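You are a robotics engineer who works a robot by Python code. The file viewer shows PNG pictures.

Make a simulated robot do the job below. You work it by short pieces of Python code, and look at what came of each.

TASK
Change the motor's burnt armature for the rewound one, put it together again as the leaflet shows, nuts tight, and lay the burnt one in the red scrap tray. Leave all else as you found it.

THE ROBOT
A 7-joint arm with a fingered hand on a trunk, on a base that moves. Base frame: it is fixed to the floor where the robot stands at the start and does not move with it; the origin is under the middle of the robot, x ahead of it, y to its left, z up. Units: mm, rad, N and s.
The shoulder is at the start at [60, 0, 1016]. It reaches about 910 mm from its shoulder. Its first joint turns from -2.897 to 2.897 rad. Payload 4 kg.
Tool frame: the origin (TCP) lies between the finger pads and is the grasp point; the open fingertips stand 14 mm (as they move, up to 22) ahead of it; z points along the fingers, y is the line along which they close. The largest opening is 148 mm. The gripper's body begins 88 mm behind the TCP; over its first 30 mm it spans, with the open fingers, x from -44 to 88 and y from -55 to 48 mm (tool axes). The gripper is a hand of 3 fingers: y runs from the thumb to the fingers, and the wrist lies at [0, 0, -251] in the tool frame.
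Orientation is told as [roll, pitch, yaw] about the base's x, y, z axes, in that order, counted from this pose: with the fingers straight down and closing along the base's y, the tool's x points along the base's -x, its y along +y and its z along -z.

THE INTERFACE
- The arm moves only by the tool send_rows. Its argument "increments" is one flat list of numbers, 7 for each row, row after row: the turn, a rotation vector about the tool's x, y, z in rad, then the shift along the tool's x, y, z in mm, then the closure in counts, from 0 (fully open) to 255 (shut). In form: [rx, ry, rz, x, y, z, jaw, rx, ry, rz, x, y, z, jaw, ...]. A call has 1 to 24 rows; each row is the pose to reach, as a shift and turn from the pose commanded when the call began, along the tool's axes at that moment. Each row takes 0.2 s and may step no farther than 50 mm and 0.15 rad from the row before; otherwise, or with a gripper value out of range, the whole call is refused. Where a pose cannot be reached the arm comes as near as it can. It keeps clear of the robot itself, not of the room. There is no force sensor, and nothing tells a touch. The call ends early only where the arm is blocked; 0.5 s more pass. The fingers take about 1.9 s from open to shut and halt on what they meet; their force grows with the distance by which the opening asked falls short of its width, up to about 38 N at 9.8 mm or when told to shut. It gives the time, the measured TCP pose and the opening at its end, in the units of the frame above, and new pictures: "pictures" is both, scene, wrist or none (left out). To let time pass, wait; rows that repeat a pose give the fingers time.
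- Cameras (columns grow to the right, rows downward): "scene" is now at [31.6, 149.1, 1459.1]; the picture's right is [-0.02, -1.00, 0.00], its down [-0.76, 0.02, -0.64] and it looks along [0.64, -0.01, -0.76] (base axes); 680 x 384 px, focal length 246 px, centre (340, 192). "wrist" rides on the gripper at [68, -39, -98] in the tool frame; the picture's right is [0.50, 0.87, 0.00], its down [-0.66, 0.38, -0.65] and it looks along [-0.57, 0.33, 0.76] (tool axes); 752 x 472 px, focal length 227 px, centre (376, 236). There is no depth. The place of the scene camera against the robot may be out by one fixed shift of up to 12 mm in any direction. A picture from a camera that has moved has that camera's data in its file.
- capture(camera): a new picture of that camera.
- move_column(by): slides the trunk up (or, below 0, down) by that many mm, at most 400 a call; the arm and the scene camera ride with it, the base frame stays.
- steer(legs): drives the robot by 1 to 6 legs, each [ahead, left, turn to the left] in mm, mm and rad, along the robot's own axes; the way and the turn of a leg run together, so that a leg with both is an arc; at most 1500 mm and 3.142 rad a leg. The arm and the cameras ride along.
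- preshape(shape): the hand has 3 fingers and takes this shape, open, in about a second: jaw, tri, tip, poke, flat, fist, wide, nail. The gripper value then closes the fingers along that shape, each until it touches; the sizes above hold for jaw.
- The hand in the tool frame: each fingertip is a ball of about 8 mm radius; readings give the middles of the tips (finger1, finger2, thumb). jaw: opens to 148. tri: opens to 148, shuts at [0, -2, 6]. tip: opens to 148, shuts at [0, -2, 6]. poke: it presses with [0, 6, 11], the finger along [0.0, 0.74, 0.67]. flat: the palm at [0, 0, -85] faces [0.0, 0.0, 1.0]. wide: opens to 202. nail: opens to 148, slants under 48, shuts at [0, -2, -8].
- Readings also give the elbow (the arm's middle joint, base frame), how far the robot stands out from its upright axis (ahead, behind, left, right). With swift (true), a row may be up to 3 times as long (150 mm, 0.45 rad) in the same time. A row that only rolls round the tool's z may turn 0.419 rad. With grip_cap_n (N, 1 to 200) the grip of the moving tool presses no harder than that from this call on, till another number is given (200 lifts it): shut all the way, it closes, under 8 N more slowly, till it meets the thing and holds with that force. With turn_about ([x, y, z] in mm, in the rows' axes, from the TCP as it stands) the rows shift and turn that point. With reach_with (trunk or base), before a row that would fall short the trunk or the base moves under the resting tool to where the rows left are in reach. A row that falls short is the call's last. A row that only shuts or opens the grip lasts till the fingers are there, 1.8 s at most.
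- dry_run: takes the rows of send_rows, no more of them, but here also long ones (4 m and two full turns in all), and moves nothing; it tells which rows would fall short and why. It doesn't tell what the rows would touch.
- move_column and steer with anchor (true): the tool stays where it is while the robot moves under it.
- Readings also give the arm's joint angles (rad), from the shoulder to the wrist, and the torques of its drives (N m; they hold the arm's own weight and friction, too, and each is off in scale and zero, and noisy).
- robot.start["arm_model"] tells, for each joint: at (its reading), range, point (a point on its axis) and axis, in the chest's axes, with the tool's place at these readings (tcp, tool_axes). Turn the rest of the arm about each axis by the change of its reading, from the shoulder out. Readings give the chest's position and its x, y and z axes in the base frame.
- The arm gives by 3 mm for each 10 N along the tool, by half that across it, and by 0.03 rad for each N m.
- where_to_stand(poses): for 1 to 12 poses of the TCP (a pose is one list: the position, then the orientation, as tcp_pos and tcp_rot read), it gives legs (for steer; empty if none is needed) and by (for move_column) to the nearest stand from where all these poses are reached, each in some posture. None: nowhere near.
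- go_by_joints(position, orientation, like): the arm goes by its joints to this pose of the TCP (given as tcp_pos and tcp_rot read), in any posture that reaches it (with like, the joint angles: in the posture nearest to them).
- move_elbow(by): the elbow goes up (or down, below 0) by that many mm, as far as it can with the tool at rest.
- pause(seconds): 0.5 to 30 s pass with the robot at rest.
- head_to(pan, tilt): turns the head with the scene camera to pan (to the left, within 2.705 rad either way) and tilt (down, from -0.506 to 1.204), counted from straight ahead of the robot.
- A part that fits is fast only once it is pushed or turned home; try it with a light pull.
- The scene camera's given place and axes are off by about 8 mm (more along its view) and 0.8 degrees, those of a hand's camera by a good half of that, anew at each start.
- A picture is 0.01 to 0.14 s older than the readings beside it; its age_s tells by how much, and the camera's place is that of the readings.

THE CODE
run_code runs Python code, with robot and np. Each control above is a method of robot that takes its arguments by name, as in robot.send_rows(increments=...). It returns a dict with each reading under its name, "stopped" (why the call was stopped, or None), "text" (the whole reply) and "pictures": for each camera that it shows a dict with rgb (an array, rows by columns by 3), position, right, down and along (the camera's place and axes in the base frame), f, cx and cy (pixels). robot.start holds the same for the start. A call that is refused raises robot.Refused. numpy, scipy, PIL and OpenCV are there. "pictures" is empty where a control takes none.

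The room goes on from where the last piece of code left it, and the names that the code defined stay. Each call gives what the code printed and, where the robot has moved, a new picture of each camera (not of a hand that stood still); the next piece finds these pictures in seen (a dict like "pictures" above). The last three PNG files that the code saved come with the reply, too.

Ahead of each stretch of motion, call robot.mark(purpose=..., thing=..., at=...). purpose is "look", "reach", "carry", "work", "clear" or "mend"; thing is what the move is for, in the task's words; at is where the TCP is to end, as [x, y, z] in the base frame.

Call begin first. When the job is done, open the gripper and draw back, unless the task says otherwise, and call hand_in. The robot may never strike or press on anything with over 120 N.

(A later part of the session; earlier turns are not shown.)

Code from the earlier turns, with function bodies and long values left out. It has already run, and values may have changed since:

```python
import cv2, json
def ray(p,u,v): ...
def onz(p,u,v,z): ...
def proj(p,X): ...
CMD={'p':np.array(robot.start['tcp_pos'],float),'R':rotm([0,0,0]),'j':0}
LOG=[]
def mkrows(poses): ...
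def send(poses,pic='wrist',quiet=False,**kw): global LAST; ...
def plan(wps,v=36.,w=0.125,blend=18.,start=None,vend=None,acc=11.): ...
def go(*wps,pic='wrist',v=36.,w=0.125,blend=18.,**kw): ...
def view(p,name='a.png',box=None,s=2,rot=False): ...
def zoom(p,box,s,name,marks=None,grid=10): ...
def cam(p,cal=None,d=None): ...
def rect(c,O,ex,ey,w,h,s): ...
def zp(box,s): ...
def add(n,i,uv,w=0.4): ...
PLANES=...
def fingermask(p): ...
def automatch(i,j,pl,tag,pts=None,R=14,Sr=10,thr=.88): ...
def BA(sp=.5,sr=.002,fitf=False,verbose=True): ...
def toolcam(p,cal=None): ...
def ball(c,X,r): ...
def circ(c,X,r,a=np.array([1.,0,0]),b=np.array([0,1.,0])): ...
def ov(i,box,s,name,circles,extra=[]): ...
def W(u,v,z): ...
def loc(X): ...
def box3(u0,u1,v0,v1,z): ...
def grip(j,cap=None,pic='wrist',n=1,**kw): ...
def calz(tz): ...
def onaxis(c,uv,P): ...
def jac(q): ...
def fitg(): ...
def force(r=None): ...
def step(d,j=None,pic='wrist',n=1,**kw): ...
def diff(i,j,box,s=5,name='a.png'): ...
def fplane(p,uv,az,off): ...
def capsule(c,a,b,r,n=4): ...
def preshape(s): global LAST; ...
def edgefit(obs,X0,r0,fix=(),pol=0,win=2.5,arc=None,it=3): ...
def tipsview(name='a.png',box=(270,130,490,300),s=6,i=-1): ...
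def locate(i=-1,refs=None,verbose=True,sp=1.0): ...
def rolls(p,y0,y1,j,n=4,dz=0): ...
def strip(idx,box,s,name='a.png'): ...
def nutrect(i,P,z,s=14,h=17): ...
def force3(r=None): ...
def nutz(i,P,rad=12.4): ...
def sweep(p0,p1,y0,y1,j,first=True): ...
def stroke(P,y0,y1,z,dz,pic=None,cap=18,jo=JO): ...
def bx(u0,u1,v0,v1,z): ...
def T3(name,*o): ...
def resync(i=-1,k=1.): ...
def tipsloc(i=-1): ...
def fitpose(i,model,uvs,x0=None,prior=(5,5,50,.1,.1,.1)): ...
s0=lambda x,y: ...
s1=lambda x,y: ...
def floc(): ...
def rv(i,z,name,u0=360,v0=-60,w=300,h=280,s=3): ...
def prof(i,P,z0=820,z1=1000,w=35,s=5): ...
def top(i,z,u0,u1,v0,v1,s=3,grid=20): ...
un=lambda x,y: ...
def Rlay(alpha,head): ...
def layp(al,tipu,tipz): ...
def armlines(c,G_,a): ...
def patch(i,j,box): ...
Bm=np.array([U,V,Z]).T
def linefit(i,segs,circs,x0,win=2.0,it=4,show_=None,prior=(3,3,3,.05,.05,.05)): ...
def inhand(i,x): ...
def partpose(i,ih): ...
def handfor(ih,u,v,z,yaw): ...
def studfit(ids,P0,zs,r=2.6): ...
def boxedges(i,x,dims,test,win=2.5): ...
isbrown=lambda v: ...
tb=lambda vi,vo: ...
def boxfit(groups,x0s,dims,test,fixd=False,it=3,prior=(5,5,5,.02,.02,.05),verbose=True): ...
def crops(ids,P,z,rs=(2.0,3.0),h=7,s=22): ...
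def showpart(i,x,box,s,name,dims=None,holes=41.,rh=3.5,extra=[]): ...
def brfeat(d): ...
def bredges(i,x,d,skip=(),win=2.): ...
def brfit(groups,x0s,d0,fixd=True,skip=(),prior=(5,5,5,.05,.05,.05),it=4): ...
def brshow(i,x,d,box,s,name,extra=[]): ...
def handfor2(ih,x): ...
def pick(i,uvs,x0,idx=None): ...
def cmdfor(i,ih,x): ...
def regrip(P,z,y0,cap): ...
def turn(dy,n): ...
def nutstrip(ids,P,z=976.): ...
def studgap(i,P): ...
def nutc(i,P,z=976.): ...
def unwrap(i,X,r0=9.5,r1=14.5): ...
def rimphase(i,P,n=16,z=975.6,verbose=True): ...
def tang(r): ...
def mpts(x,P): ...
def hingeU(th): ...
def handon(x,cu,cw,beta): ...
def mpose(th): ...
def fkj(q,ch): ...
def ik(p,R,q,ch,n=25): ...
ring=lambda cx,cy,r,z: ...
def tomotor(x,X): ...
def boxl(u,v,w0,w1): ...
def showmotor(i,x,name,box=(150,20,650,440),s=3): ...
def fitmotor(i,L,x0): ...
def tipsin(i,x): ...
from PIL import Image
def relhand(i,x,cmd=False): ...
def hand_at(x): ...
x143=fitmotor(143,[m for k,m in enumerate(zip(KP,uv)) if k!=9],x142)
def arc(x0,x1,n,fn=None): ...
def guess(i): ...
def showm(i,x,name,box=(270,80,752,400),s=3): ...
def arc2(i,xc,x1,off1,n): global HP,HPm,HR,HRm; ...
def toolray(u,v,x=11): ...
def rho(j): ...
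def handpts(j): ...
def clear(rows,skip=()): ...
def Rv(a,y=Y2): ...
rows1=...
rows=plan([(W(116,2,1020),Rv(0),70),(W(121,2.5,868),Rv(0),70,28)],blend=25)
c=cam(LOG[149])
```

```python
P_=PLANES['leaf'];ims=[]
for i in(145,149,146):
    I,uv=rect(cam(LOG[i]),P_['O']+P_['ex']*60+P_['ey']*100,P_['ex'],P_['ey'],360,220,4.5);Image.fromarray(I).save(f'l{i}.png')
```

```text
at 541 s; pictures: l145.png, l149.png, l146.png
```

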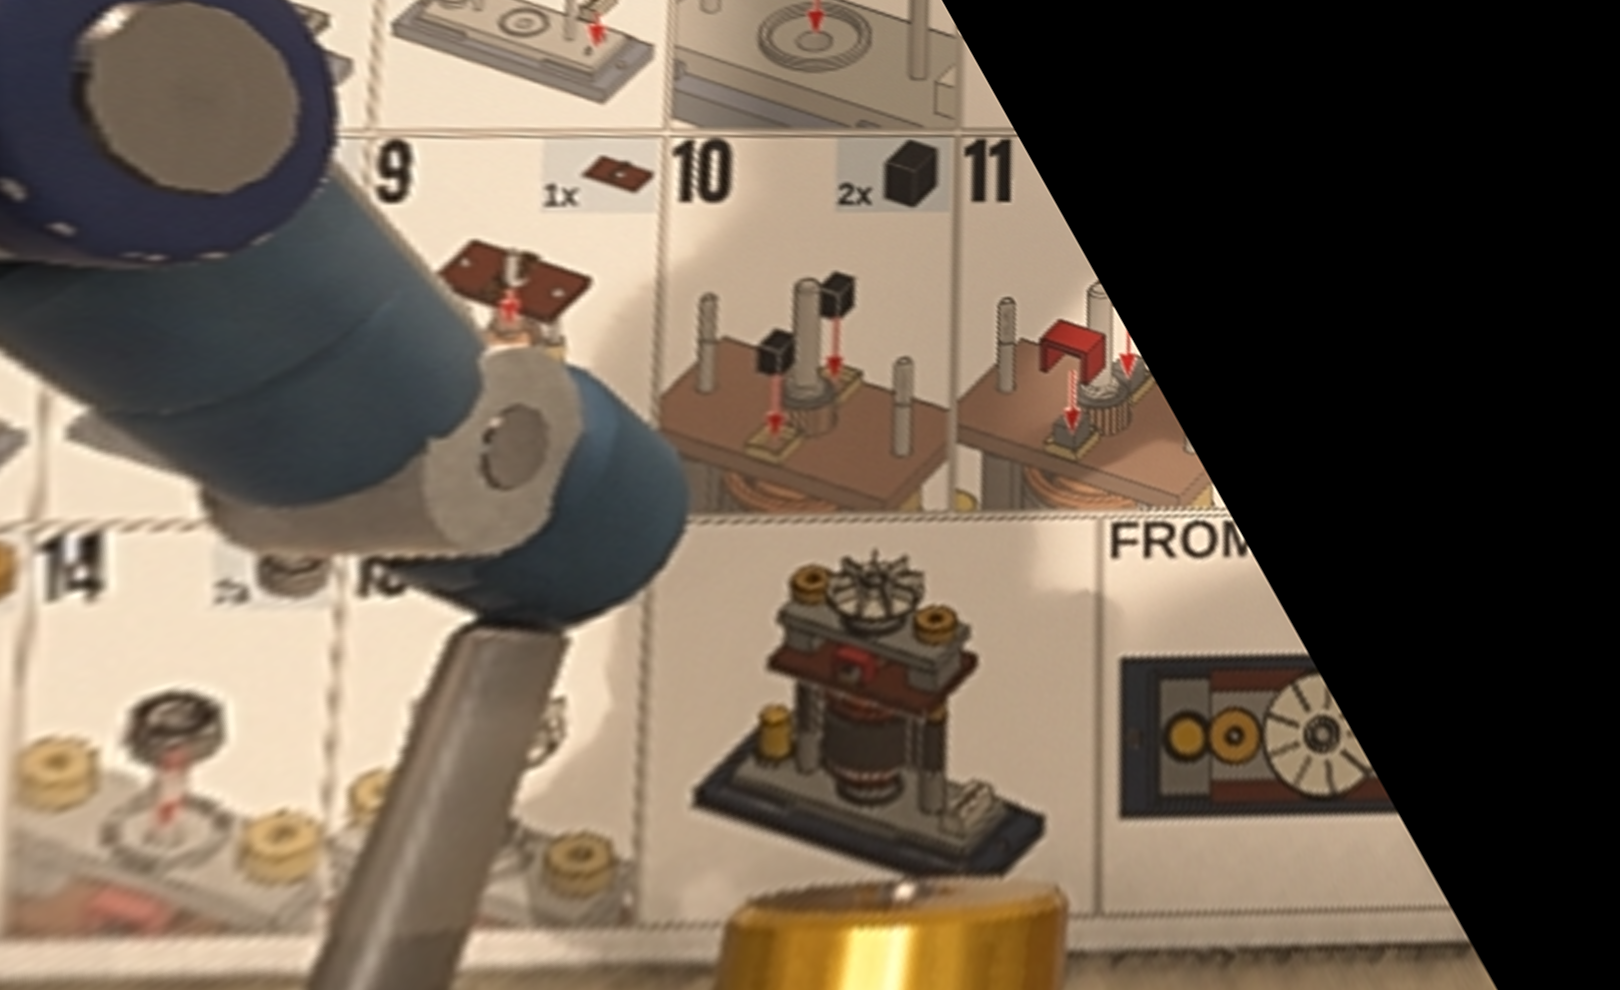

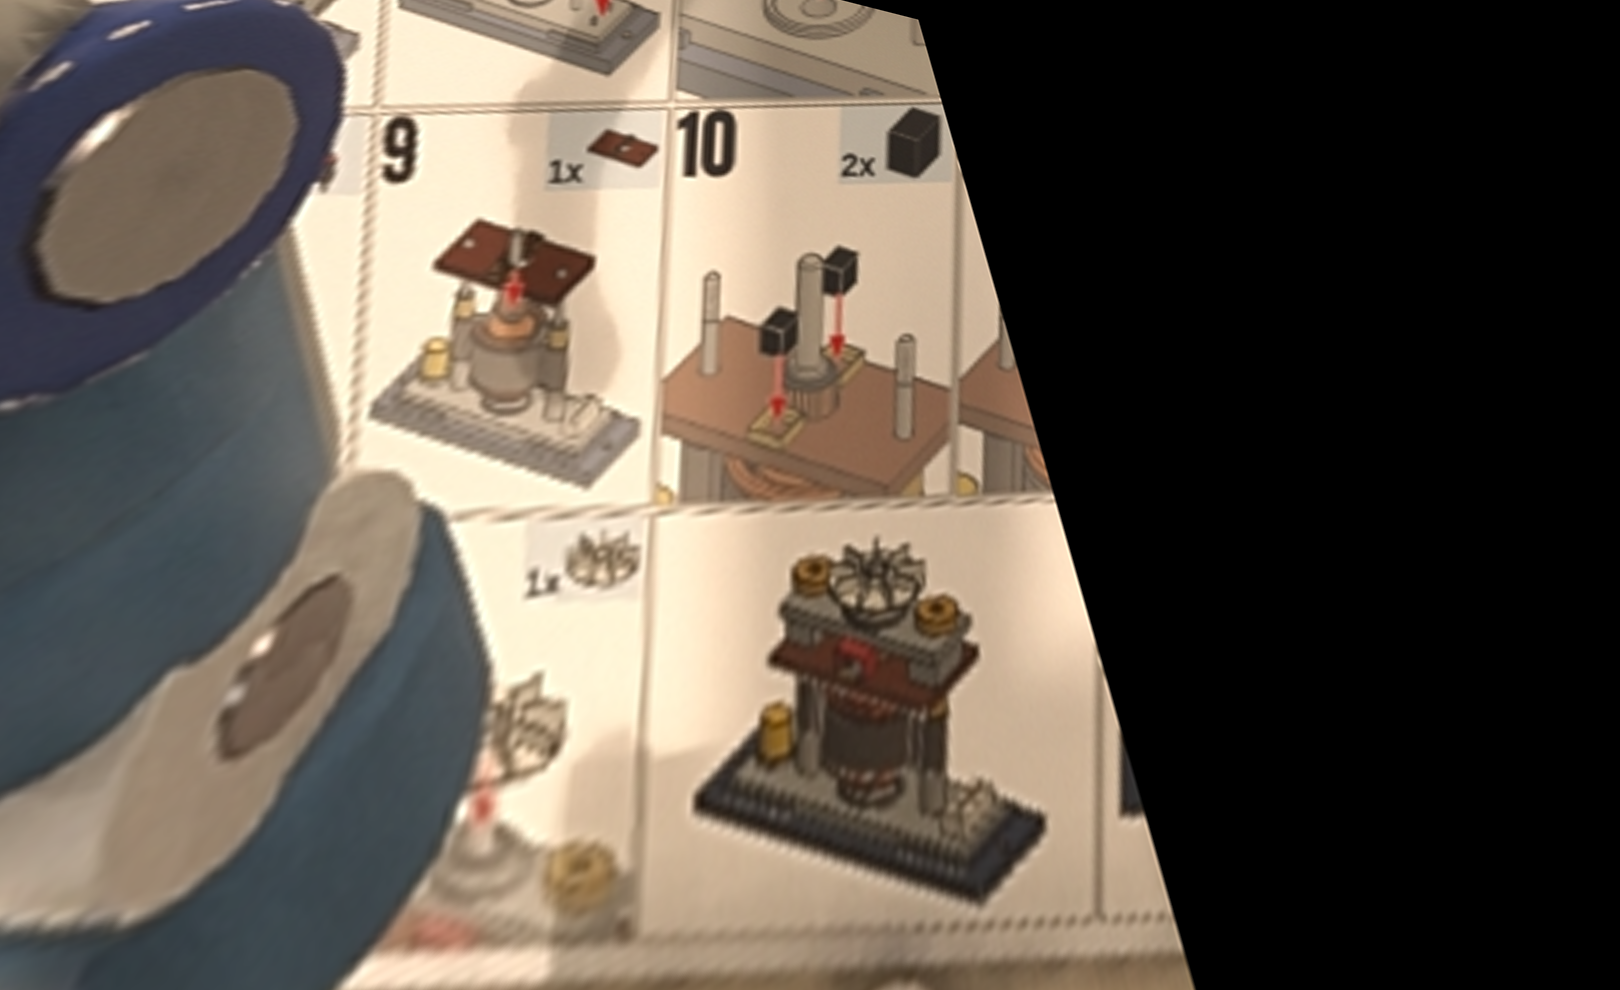

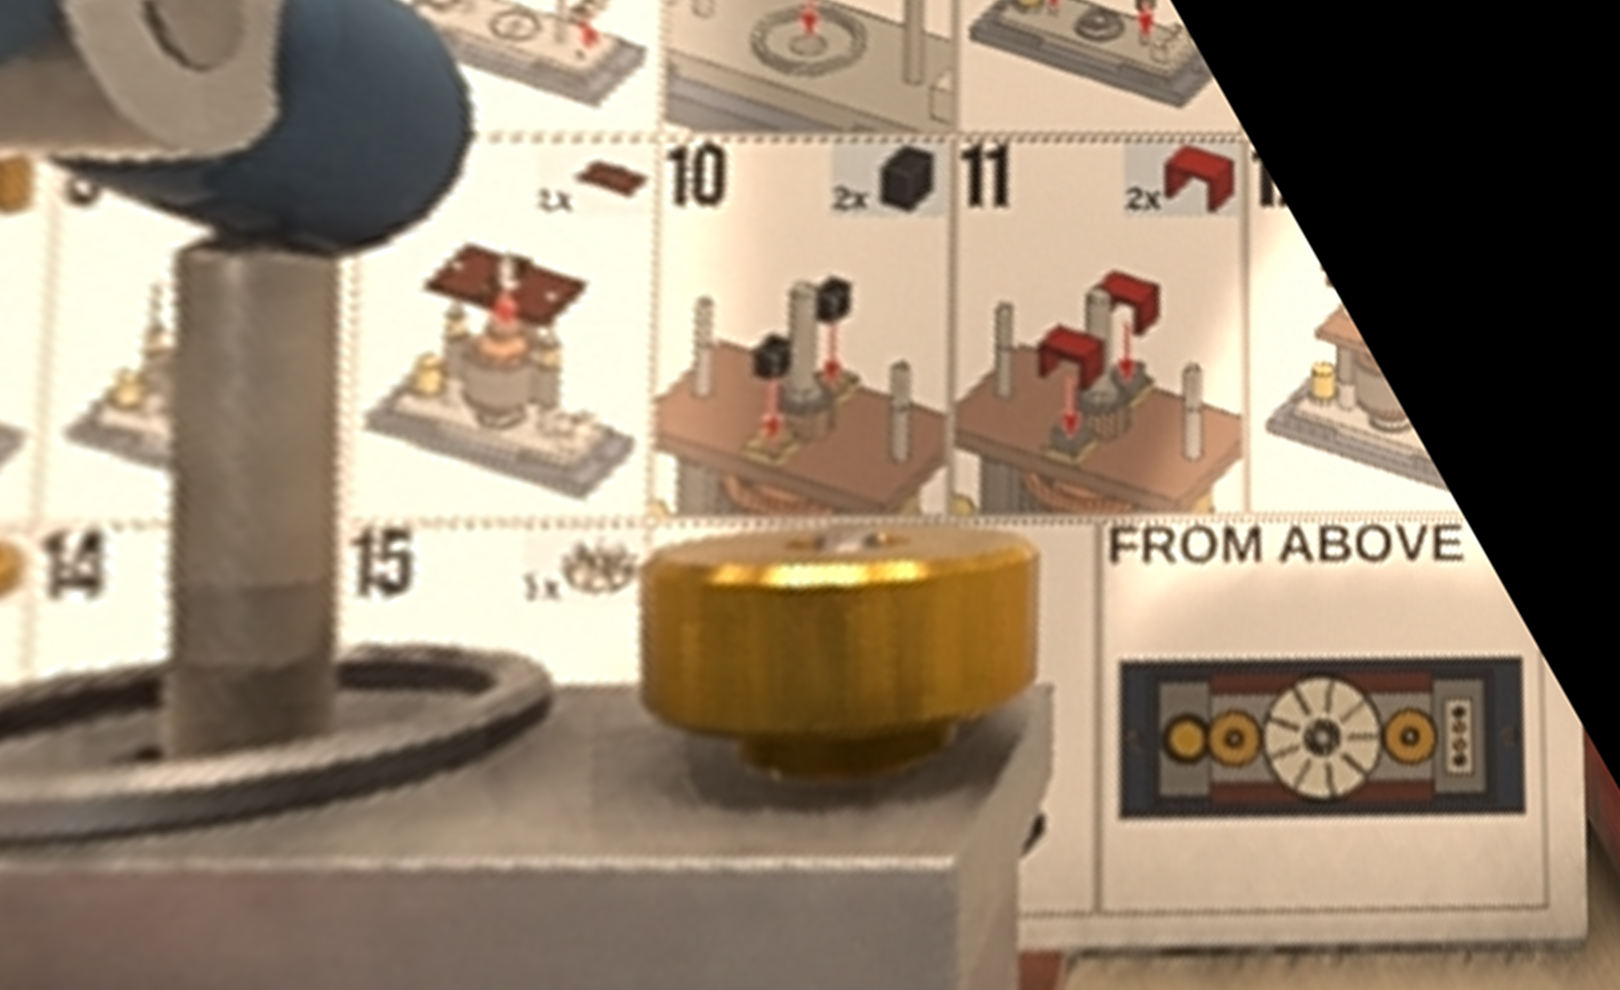

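```python
zoom(LOG[148],(350,230,440,320),12,'a.png',None,grid=10)
zoom(LOG[143],(340,215,430,305),12,'b.png',None,grid=10)
Image.fromarray(np.vstack([np.hstack([LOG[i]['rgb'] for i in(79,80)]),np.hstack([LOG[i]['rgb'] for i in(85,103)])])).save('c.png')
```

```text
at 541 s; pictures: a.png, b.png, c.png
```

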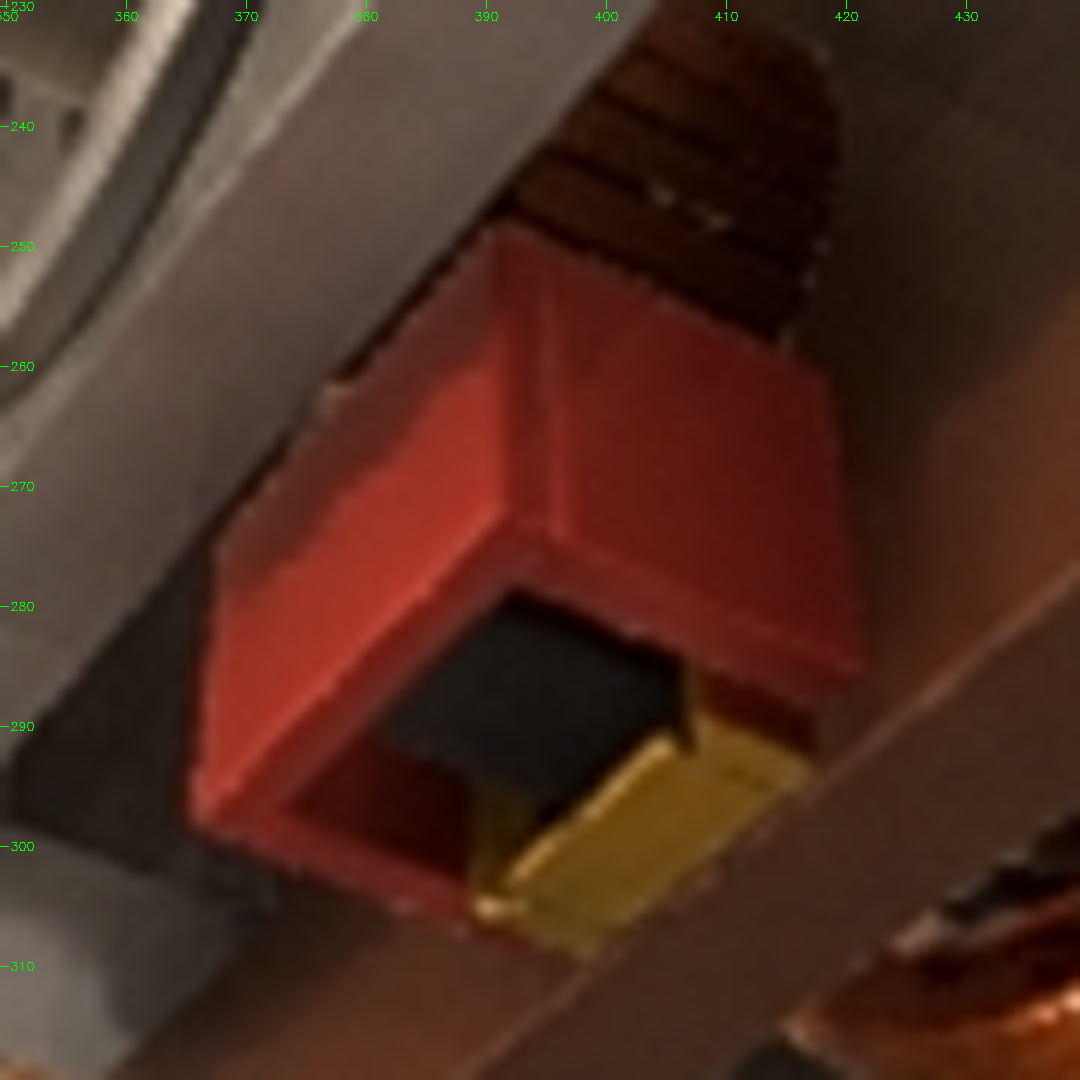

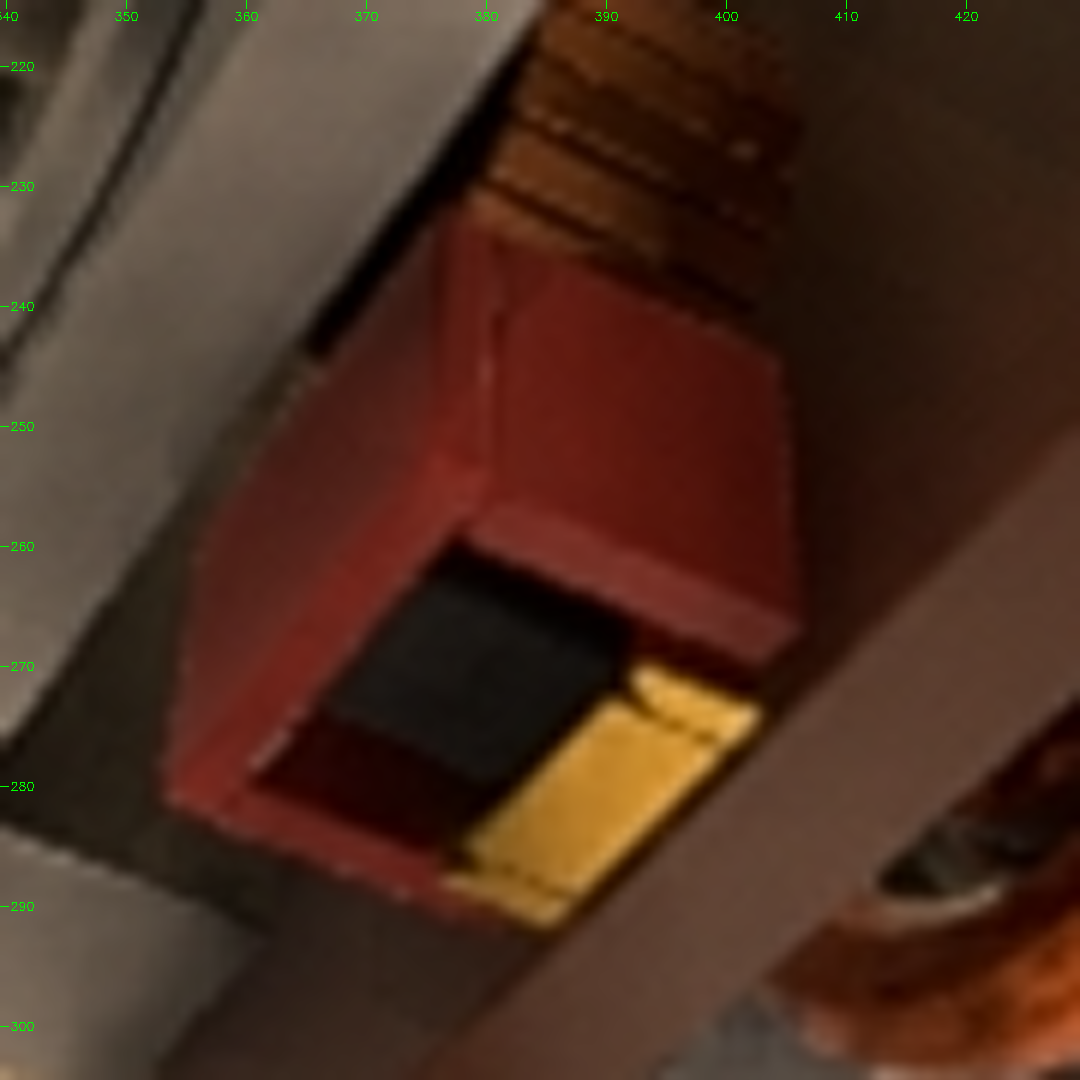

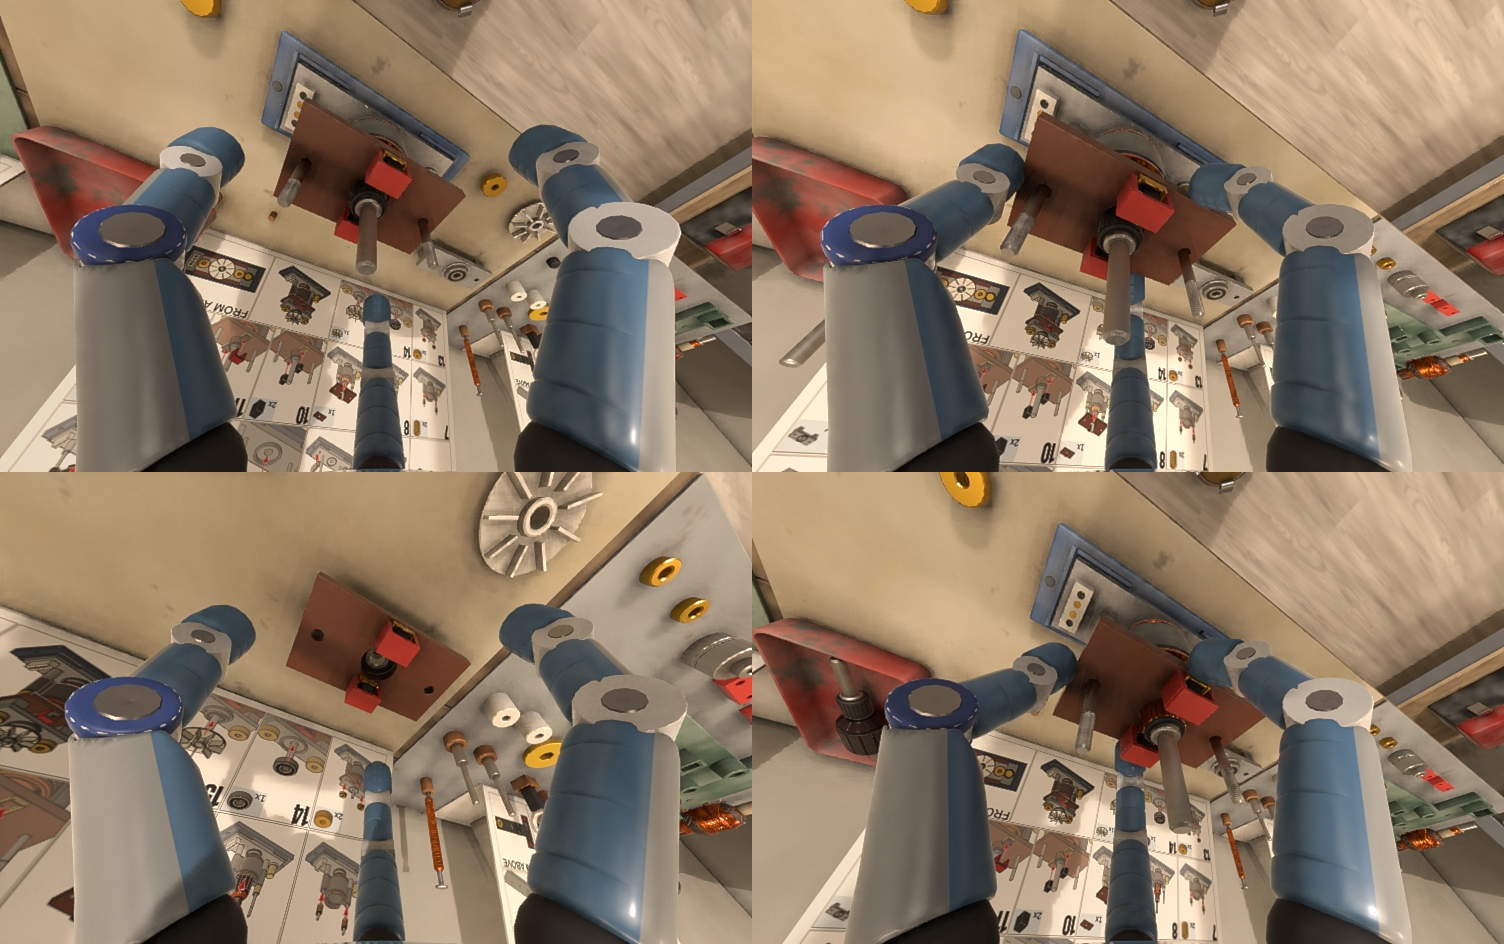

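```python
zoom(LOG[148],(300,100,545,400),4,'a.png',None,grid=10)
zoom(LOG[80],(315,160,435,290),9,'b.png',None,grid=10)
zoom(LOG[85],(335,135,435,250),10,'c.png',None,grid=10)
c=cam(LOG[148]);z12=zp((350,230,440,320),12)
def onp(c,uv,ax,val):
    d=ray(c,*uv);d=d[1] if isinstance(d,tuple) else d;o=loc(c['position']);d=Bm.T@d;return o+d*(val-o[ax])/d[ax]
for n,p in [('cap FRB',(866,668)),('cap BRB',(828,378)),('hold FRB',(815,775)),('hold FLB',(590,960))]: print(n,onp(c,z12(*p),2,936.5))
```

```text
cap FRB [-27.08  -8.99 936.5 ]
cap BRB [-13.59  -8.89 936.5 ]
hold FRB [-29.47  -5.82 936.5 ]
hold FLB [-29.4    7.71 936.5 ]
at 541 s; pictures: a.png, b.png, c.png
```

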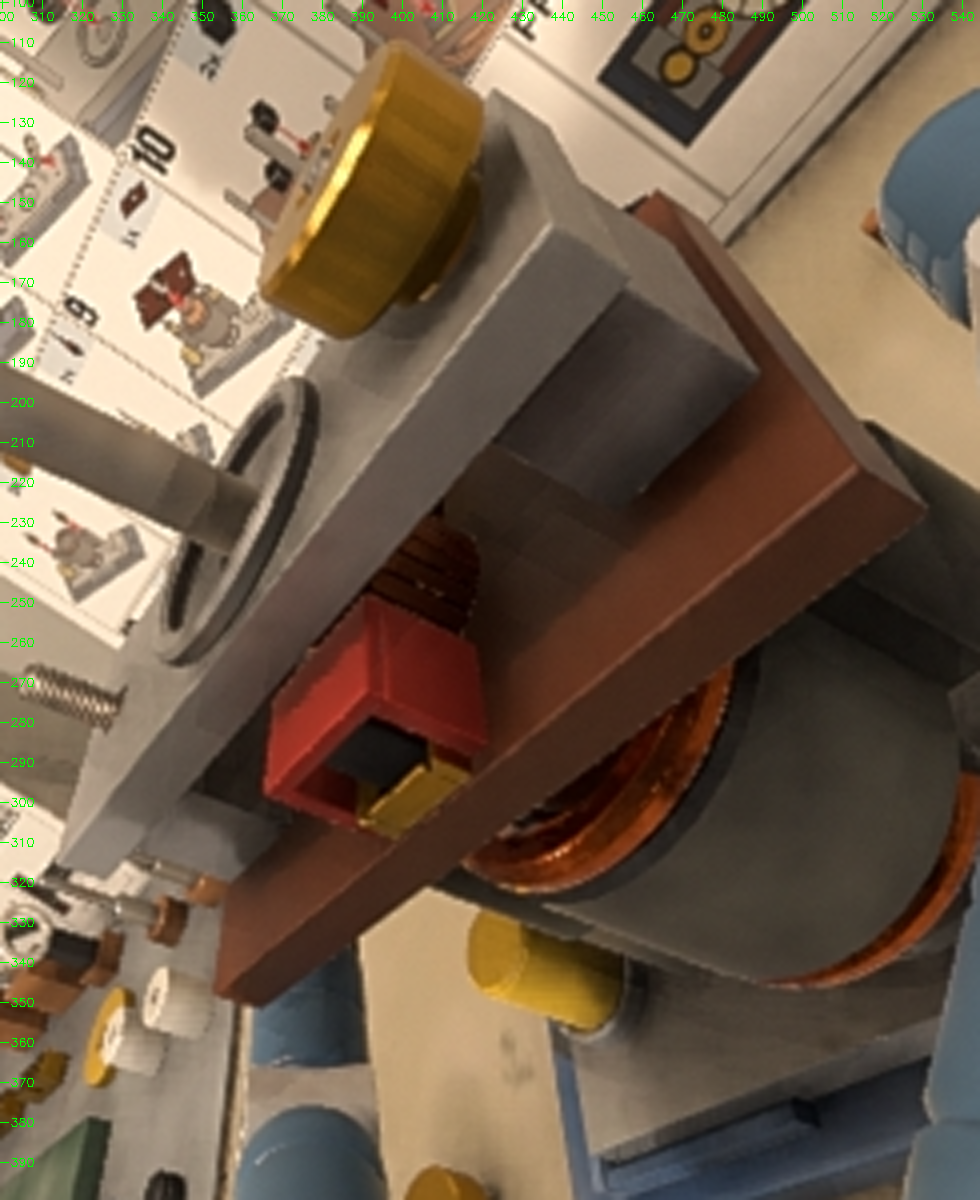

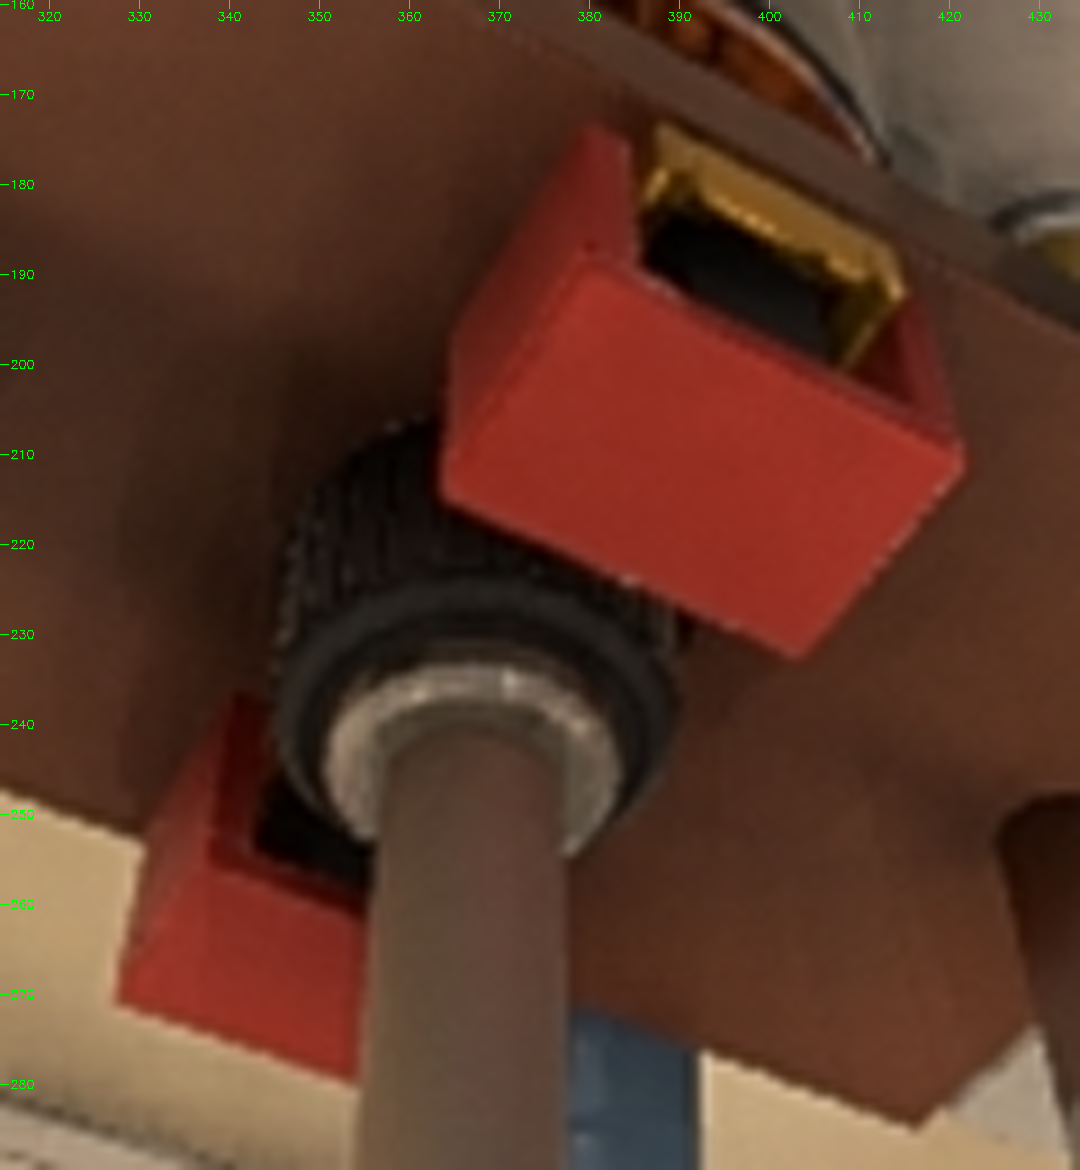

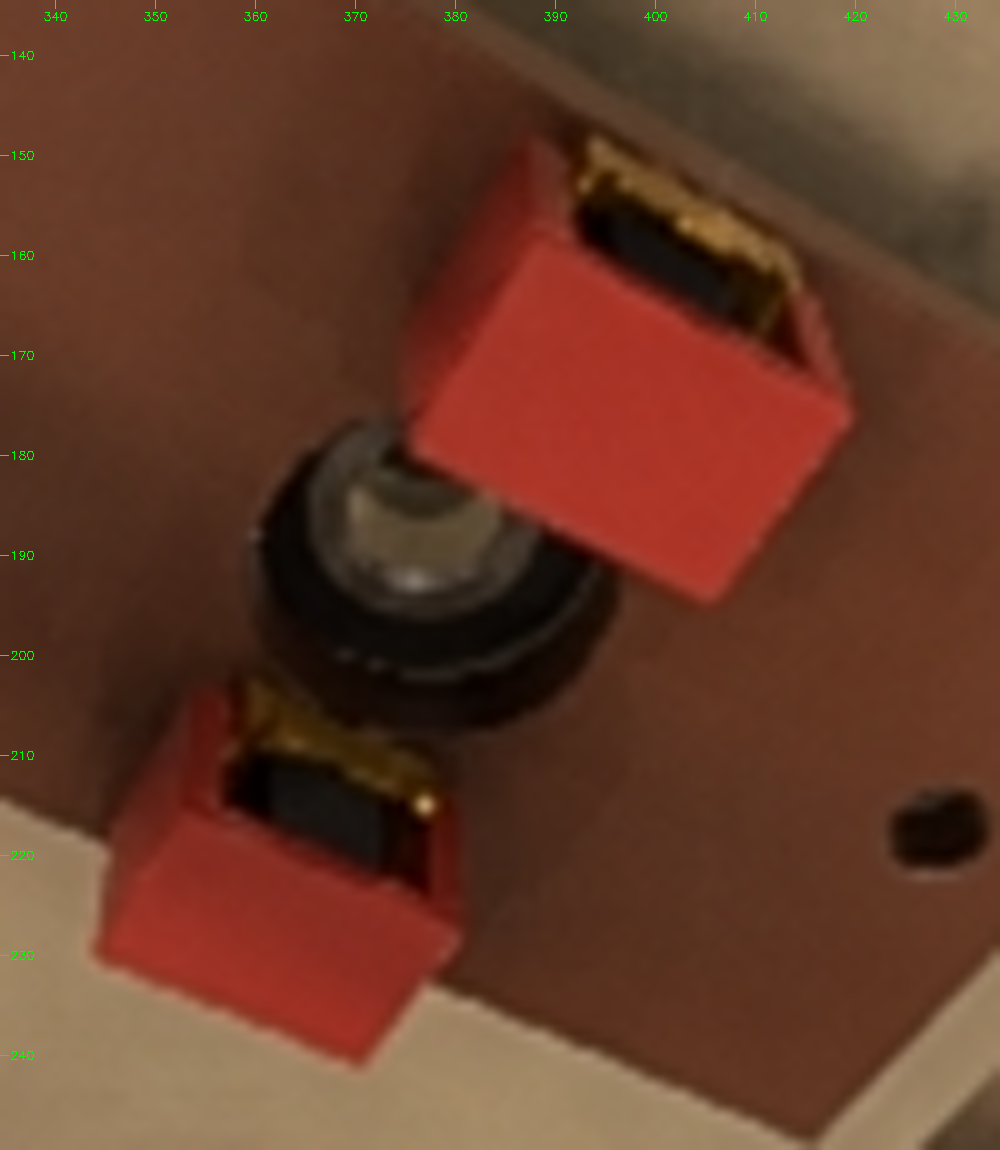

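```python
c=cam(LOG[148])
for n,p in [('cap FRT',(505,515)),('cap FLT',(192,820)),('in FRT',(515,585)),('in FLT',(285,805)),('in FRB',(822,705)),('in FLB',(520,905))]: print(n,onp(c,z12(*p),0,-27.1))
print('BRT',onp(c,z12(492,222),0,-13.6),'BLT',onp(c,z12(218,545),0,-13.6))
for n,p in [('rail FRT',(700,712)),('rail FLT',(478,908)),('lip R',(668,738)),('lip L',(505,882))]: print(n,onp(c,z12(*p),0,-29.4))
for u in(-24,-25,-26): print(u,'brush LT',onp(c,z12(378,740),0,u),'brush Lside',onp(c,z12(540,800),0,u),'R',onp(c,z12(688,690),0,u))
c=cam(LOG[80]);z9=zp((315,160,435,290),9)
for p in [(578,268),(965,462),(797,660),(440,495),(118,1002),(212,858)]: print('80 top',onp(c,z9(*p),2,950.7))
for p in [(590,120),(665,120),(890,255),(236,690)]: print('80 bot',onp(c,z9(*p),2,936.5))
c=cam(LOG[149]);z18=zp((330,80,380,130),18)
for p in [(405,265),(272,545),(455,680),(605,385),(580,420),(420,330),(335,525),(490,635)]: print('cap on mat',onp(c,z18(*p),2,826.3+13.5))
for p in [(455,395),(395,500),(540,600),(600,490)]: print('brush on mat',onp(c,z18(*p),2,826.3+11))
z8=zp((375,110,505,255),8)
for p in [(400,505),(322,590),(412,655),(480,562)]: print('holder',onp(c,z8(*p),2,940.5))
print(loc(c['position']))
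```

```text
cap FRT [-27.1   -8.82 950.68]
cap FLT [-27.1   11.41 951.21]
in FRT [-27.1   -6.09 948.55]
in FLT [-27.1    8.71 948.86]
in FRB [-27.1   -6.6  936.53]
in FLB [-27.1    9.16 938.58]
BRT [-13.6   -8.8  951.23] BLT [-13.6   12.09 951.03]
rail FRT [-29.4   -6.39 941.55]
rail FLT [-29.4    7.24 941.59]
lip R [-29.4   -4.66 941.63]
lip L [-29.4    5.34 941.66]
-24 brush LT [-24.     7.21 946.  ] brush Lside [-24.     6.93 939.1 ] R [-24.    -1.53 938.31]
-25 brush LT [-25.     6.03 946.66] brush Lside [-25.     5.76 939.87] R [-25.    -2.56 939.09]
-26 brush LT [-26.     4.85 947.32] brush Lside [-26.     4.59 940.64] R [-26.    -3.6  939.88]
80 top [-26.64  -9.26 950.7 ]
80 top [-26.89  11.54 950.7 ]
80 top [-13.01  11.63 950.7 ]
80 top [-13.03  -8.77 950.7 ]
80 top [ 28.66  -7.99 950.7 ]
80 top [ 14.79  -8.12 950.7 ]
80 bot [-27.1   -8.62 936.5 ]
80 bot [-28.92  -5.47 936.5 ]
80 bot [-28.42   8.37 936.5 ]
80 bot [ 15.05  -8.31 936.5 ]
cap on mat [127.24  -8.05 839.8 ]
cap on mat [127.85  11.01 839.8 ]
cap on mat [113.43  11.77 839.8 ]
cap on mat [112.81  -8.88 839.8 ]
cap on mat [113.29  -6.28 839.8 ]
cap on mat [124.76  -5.33 839.8 ]
cap on mat [124.67   7.7  839.8 ]
cap on mat [112.62   8.07 839.8 ]
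brush on mat [121.41  -2.75 837.3 ]
brush on mat [122.14   4.82 837.3 ]
brush on mat [110.89   4.98 837.3 ]
brush on mat [110.46  -2.92 837.3 ]
holder [ 27.9   -6.42 940.5 ]
holder [ 29.15   6.71 940.5 ]
holder [ 15.42   7.56 940.5 ]
holder [ 16.17  -5.95 940.5 ]
[  83.94  -63.75 1144.42]
at 541 s; pictures: none, as the robot has not moved
```

```python
def onm(i,x,uv,ax,val):
    c=cam(LOG[i]);a=tomotor(x,c['position']);d=ray(c,*uv);b=tomotor(x,c['position']+50*d);d=b-a;return a+d*(val-a[ax])/d[ax]
z12b=zp((340,215,430,305),12)
for n,p in [('cap FRB',(800,630)),('cap BRB',(778,358)),('hold FRB',(762,712)),('hold FLB',(550,930))]: print(n,onm(143,x143,z12b(*p),2,936.5))
for n,p in [('cap FRT',(440,445)),('cap FLT',(165,795))]: print(n,onm(143,x143,z12b(*p),0,-27.1))
zoom(LOG[103],(350,185,470,305),9,'a.png',None,grid=10)
Image.fromarray(np.vstack([np.hstack([LOG[i]['rgb'] for i in(136,137)]),np.hstack([LOG[i]['rgb'] for i in(138,141)])])).save('c.png')
```

```text
Traceback (most recent call last):
  File "code195", line 4, in <module>
    for n,p in [('cap FRB',(800,630)),('cap BRB',(778,358)),('hold FRB',(762,712)),('hold FLB',(550,930))]: print(n,onm(143,x143,z12b(*p),2,936.5))
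                                                                                                                    ~~~^^^^^^^^^^^^^^^^^^^^^^^^^^^
  File "code195", line 2, in onm
    c=cam(LOG[i]);a=tomotor(x,c['position']);d=ray(c,*uv);b=tomotor(x,c['position']+50*d);d=b-a;return a+d*(val-a[ax])/d[ax]
                                                            ~~~~~~~^^^^^^^^^^^^^^^^^^^^^^
  File "code158", line 4, in tomotor
    def tomotor(x,X): return Ro.from_rotvec(x[3:]).inv().apply(loc(X)-x[:3])+H0
                                                               ~~~^^^
  File "code14", line 10, in loc
    def loc(X): d=np.array(X)-C;return np.array([d@U,d@V,d[2]])
                                       ~~~~~~~~^^^^^^^^^^^^^^^^
ValueError: setting an array element with a sequence. The requested array has an inhomogeneous shape after 1 dimensions. The detected shape was (3,) + inhomogeneous part.
at 541 s; pictures: none, as the robot has not moved
```

```python
def onm(i,x,uv,ax,val):
    c=cam(LOG[i]);a=tomotor(x,c['position']);d=ray(c,*uv)[1];b=tomotor(x,c['position']+50*d);d=b-a;return a+d*(val-a[ax])/d[ax]
z12b=zp((340,215,430,305),12)
for n,p in [('cap FRB',(800,630)),('cap BRB',(778,358)),('hold FRB',(762,712)),('hold FLB',(550,930))]: print(n,onm(143,x143,z12b(*p),2,936.5))
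for n,p in [('cap FRT',(440,445)),('cap FLT',(165,795))]: print(n,onm(143,x143,z12b(*p),0,-27.1))
zoom(LOG[103],(350,185,470,305),9,'a.png',None,grid=10)
Image.fromarray(np.vstack([np.hstack([LOG[i]['rgb'] for i in(136,137)]),np.hstack([LOG[i]['rgb'] for i in(138,141)])])).save('c.png')
```

```text
cap FRB [-27.3   -9.21 936.5 ]
cap BRB [-13.11  -9.12 936.5 ]
hold FRB [-29.18  -6.74 936.5 ]
hold FLB [-29.51   7.32 936.5 ]
cap FRT [-27.1  -10.01 951.26]
cap FLT [-27.1   11.01 951.05]
at 541 s; pictures: a.png, c.png
```

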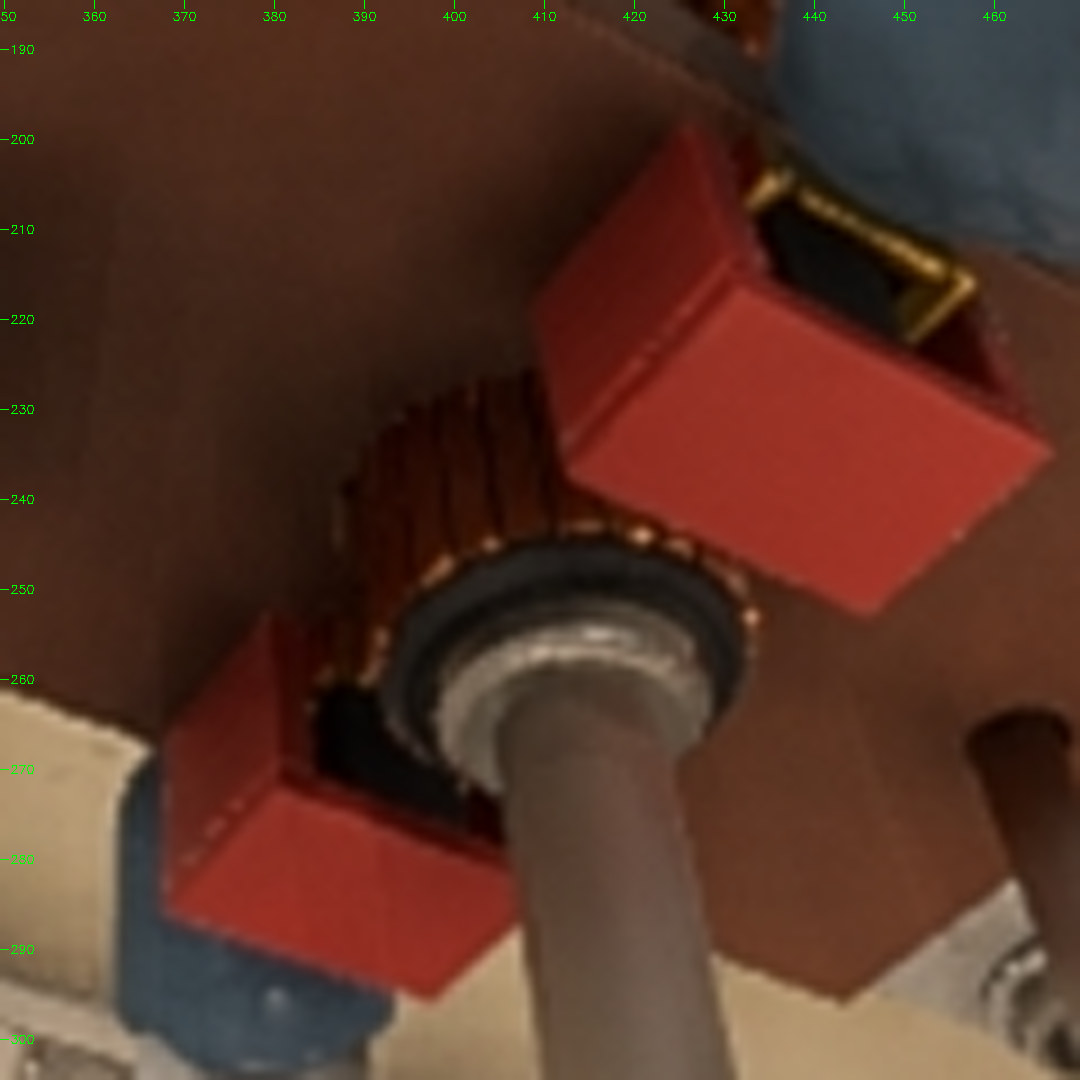

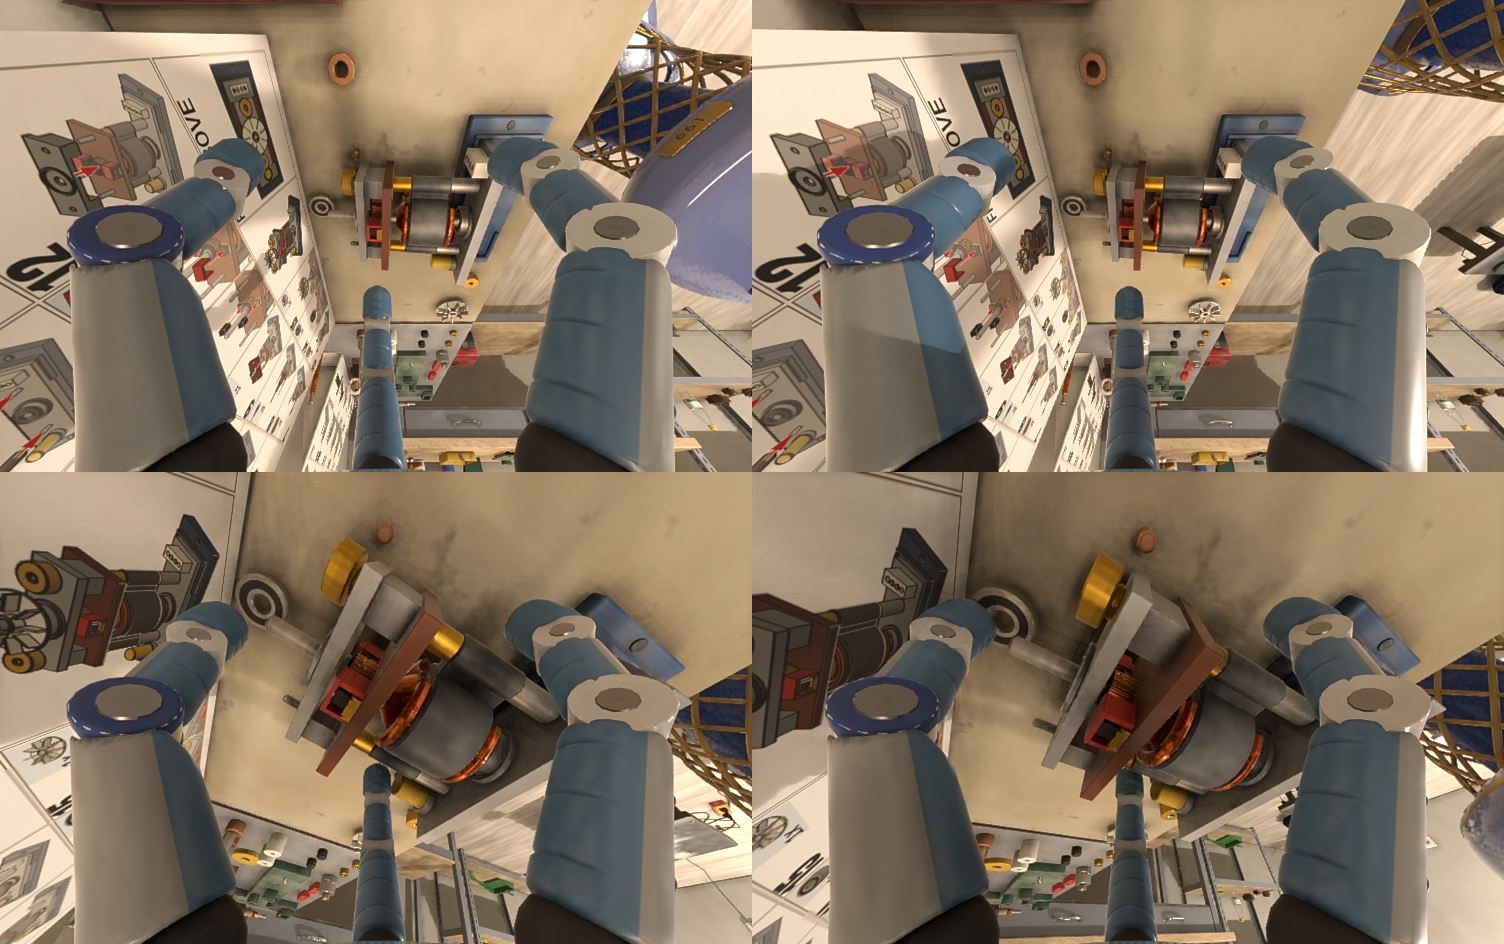

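```python
P_=PLANES['leaf'];O10=P_['O']+P_['ex']*(60+910/4.5)+P_['ey']*(100+160/4.5)
best=[]
for i,p in enumerate(LOG):
    if p.get('cam')!='wrist': continue
    c=cam(p)
    if (O10-c['position'])@c['along']<20: continue
    u=proj(c,np.array([O10,O10+P_['ex'],O10+P_['ey']]))
    if 15<u[0,0]<737 and 15<u[0,1]<457: best.append((round(float(np.linalg.svd(u[1:]-u[0])[1][1]),2),i))
best.sort(reverse=True);print(best[:12])
ims=[]
for _,i in best[:8]:
    I,uv=rect(cam(LOG[i]),O10-P_['ex']*20-P_['ey']*18,P_['ex'],P_['ey'],36,36,11);I=I.copy();cv2.putText(I,str(i),(5,20),0,.6,(0,255,0),2);ims.append(I)
Image.fromarray(np.vstack([np.hstack(ims[:4]),np.hstack(ims[4:8])])).save('a.png')
```

```text
[(1.92, 149), (1.57, 145), (1.49, 97), (1.48, 96), (1.45, 86), (1.39, 95), (1.37, 87), (1.29, 69), (1.26, 70), (1.22, 68), (1.21, 94), (1.15, 132)]
at 541 s; pictures: a.png
```

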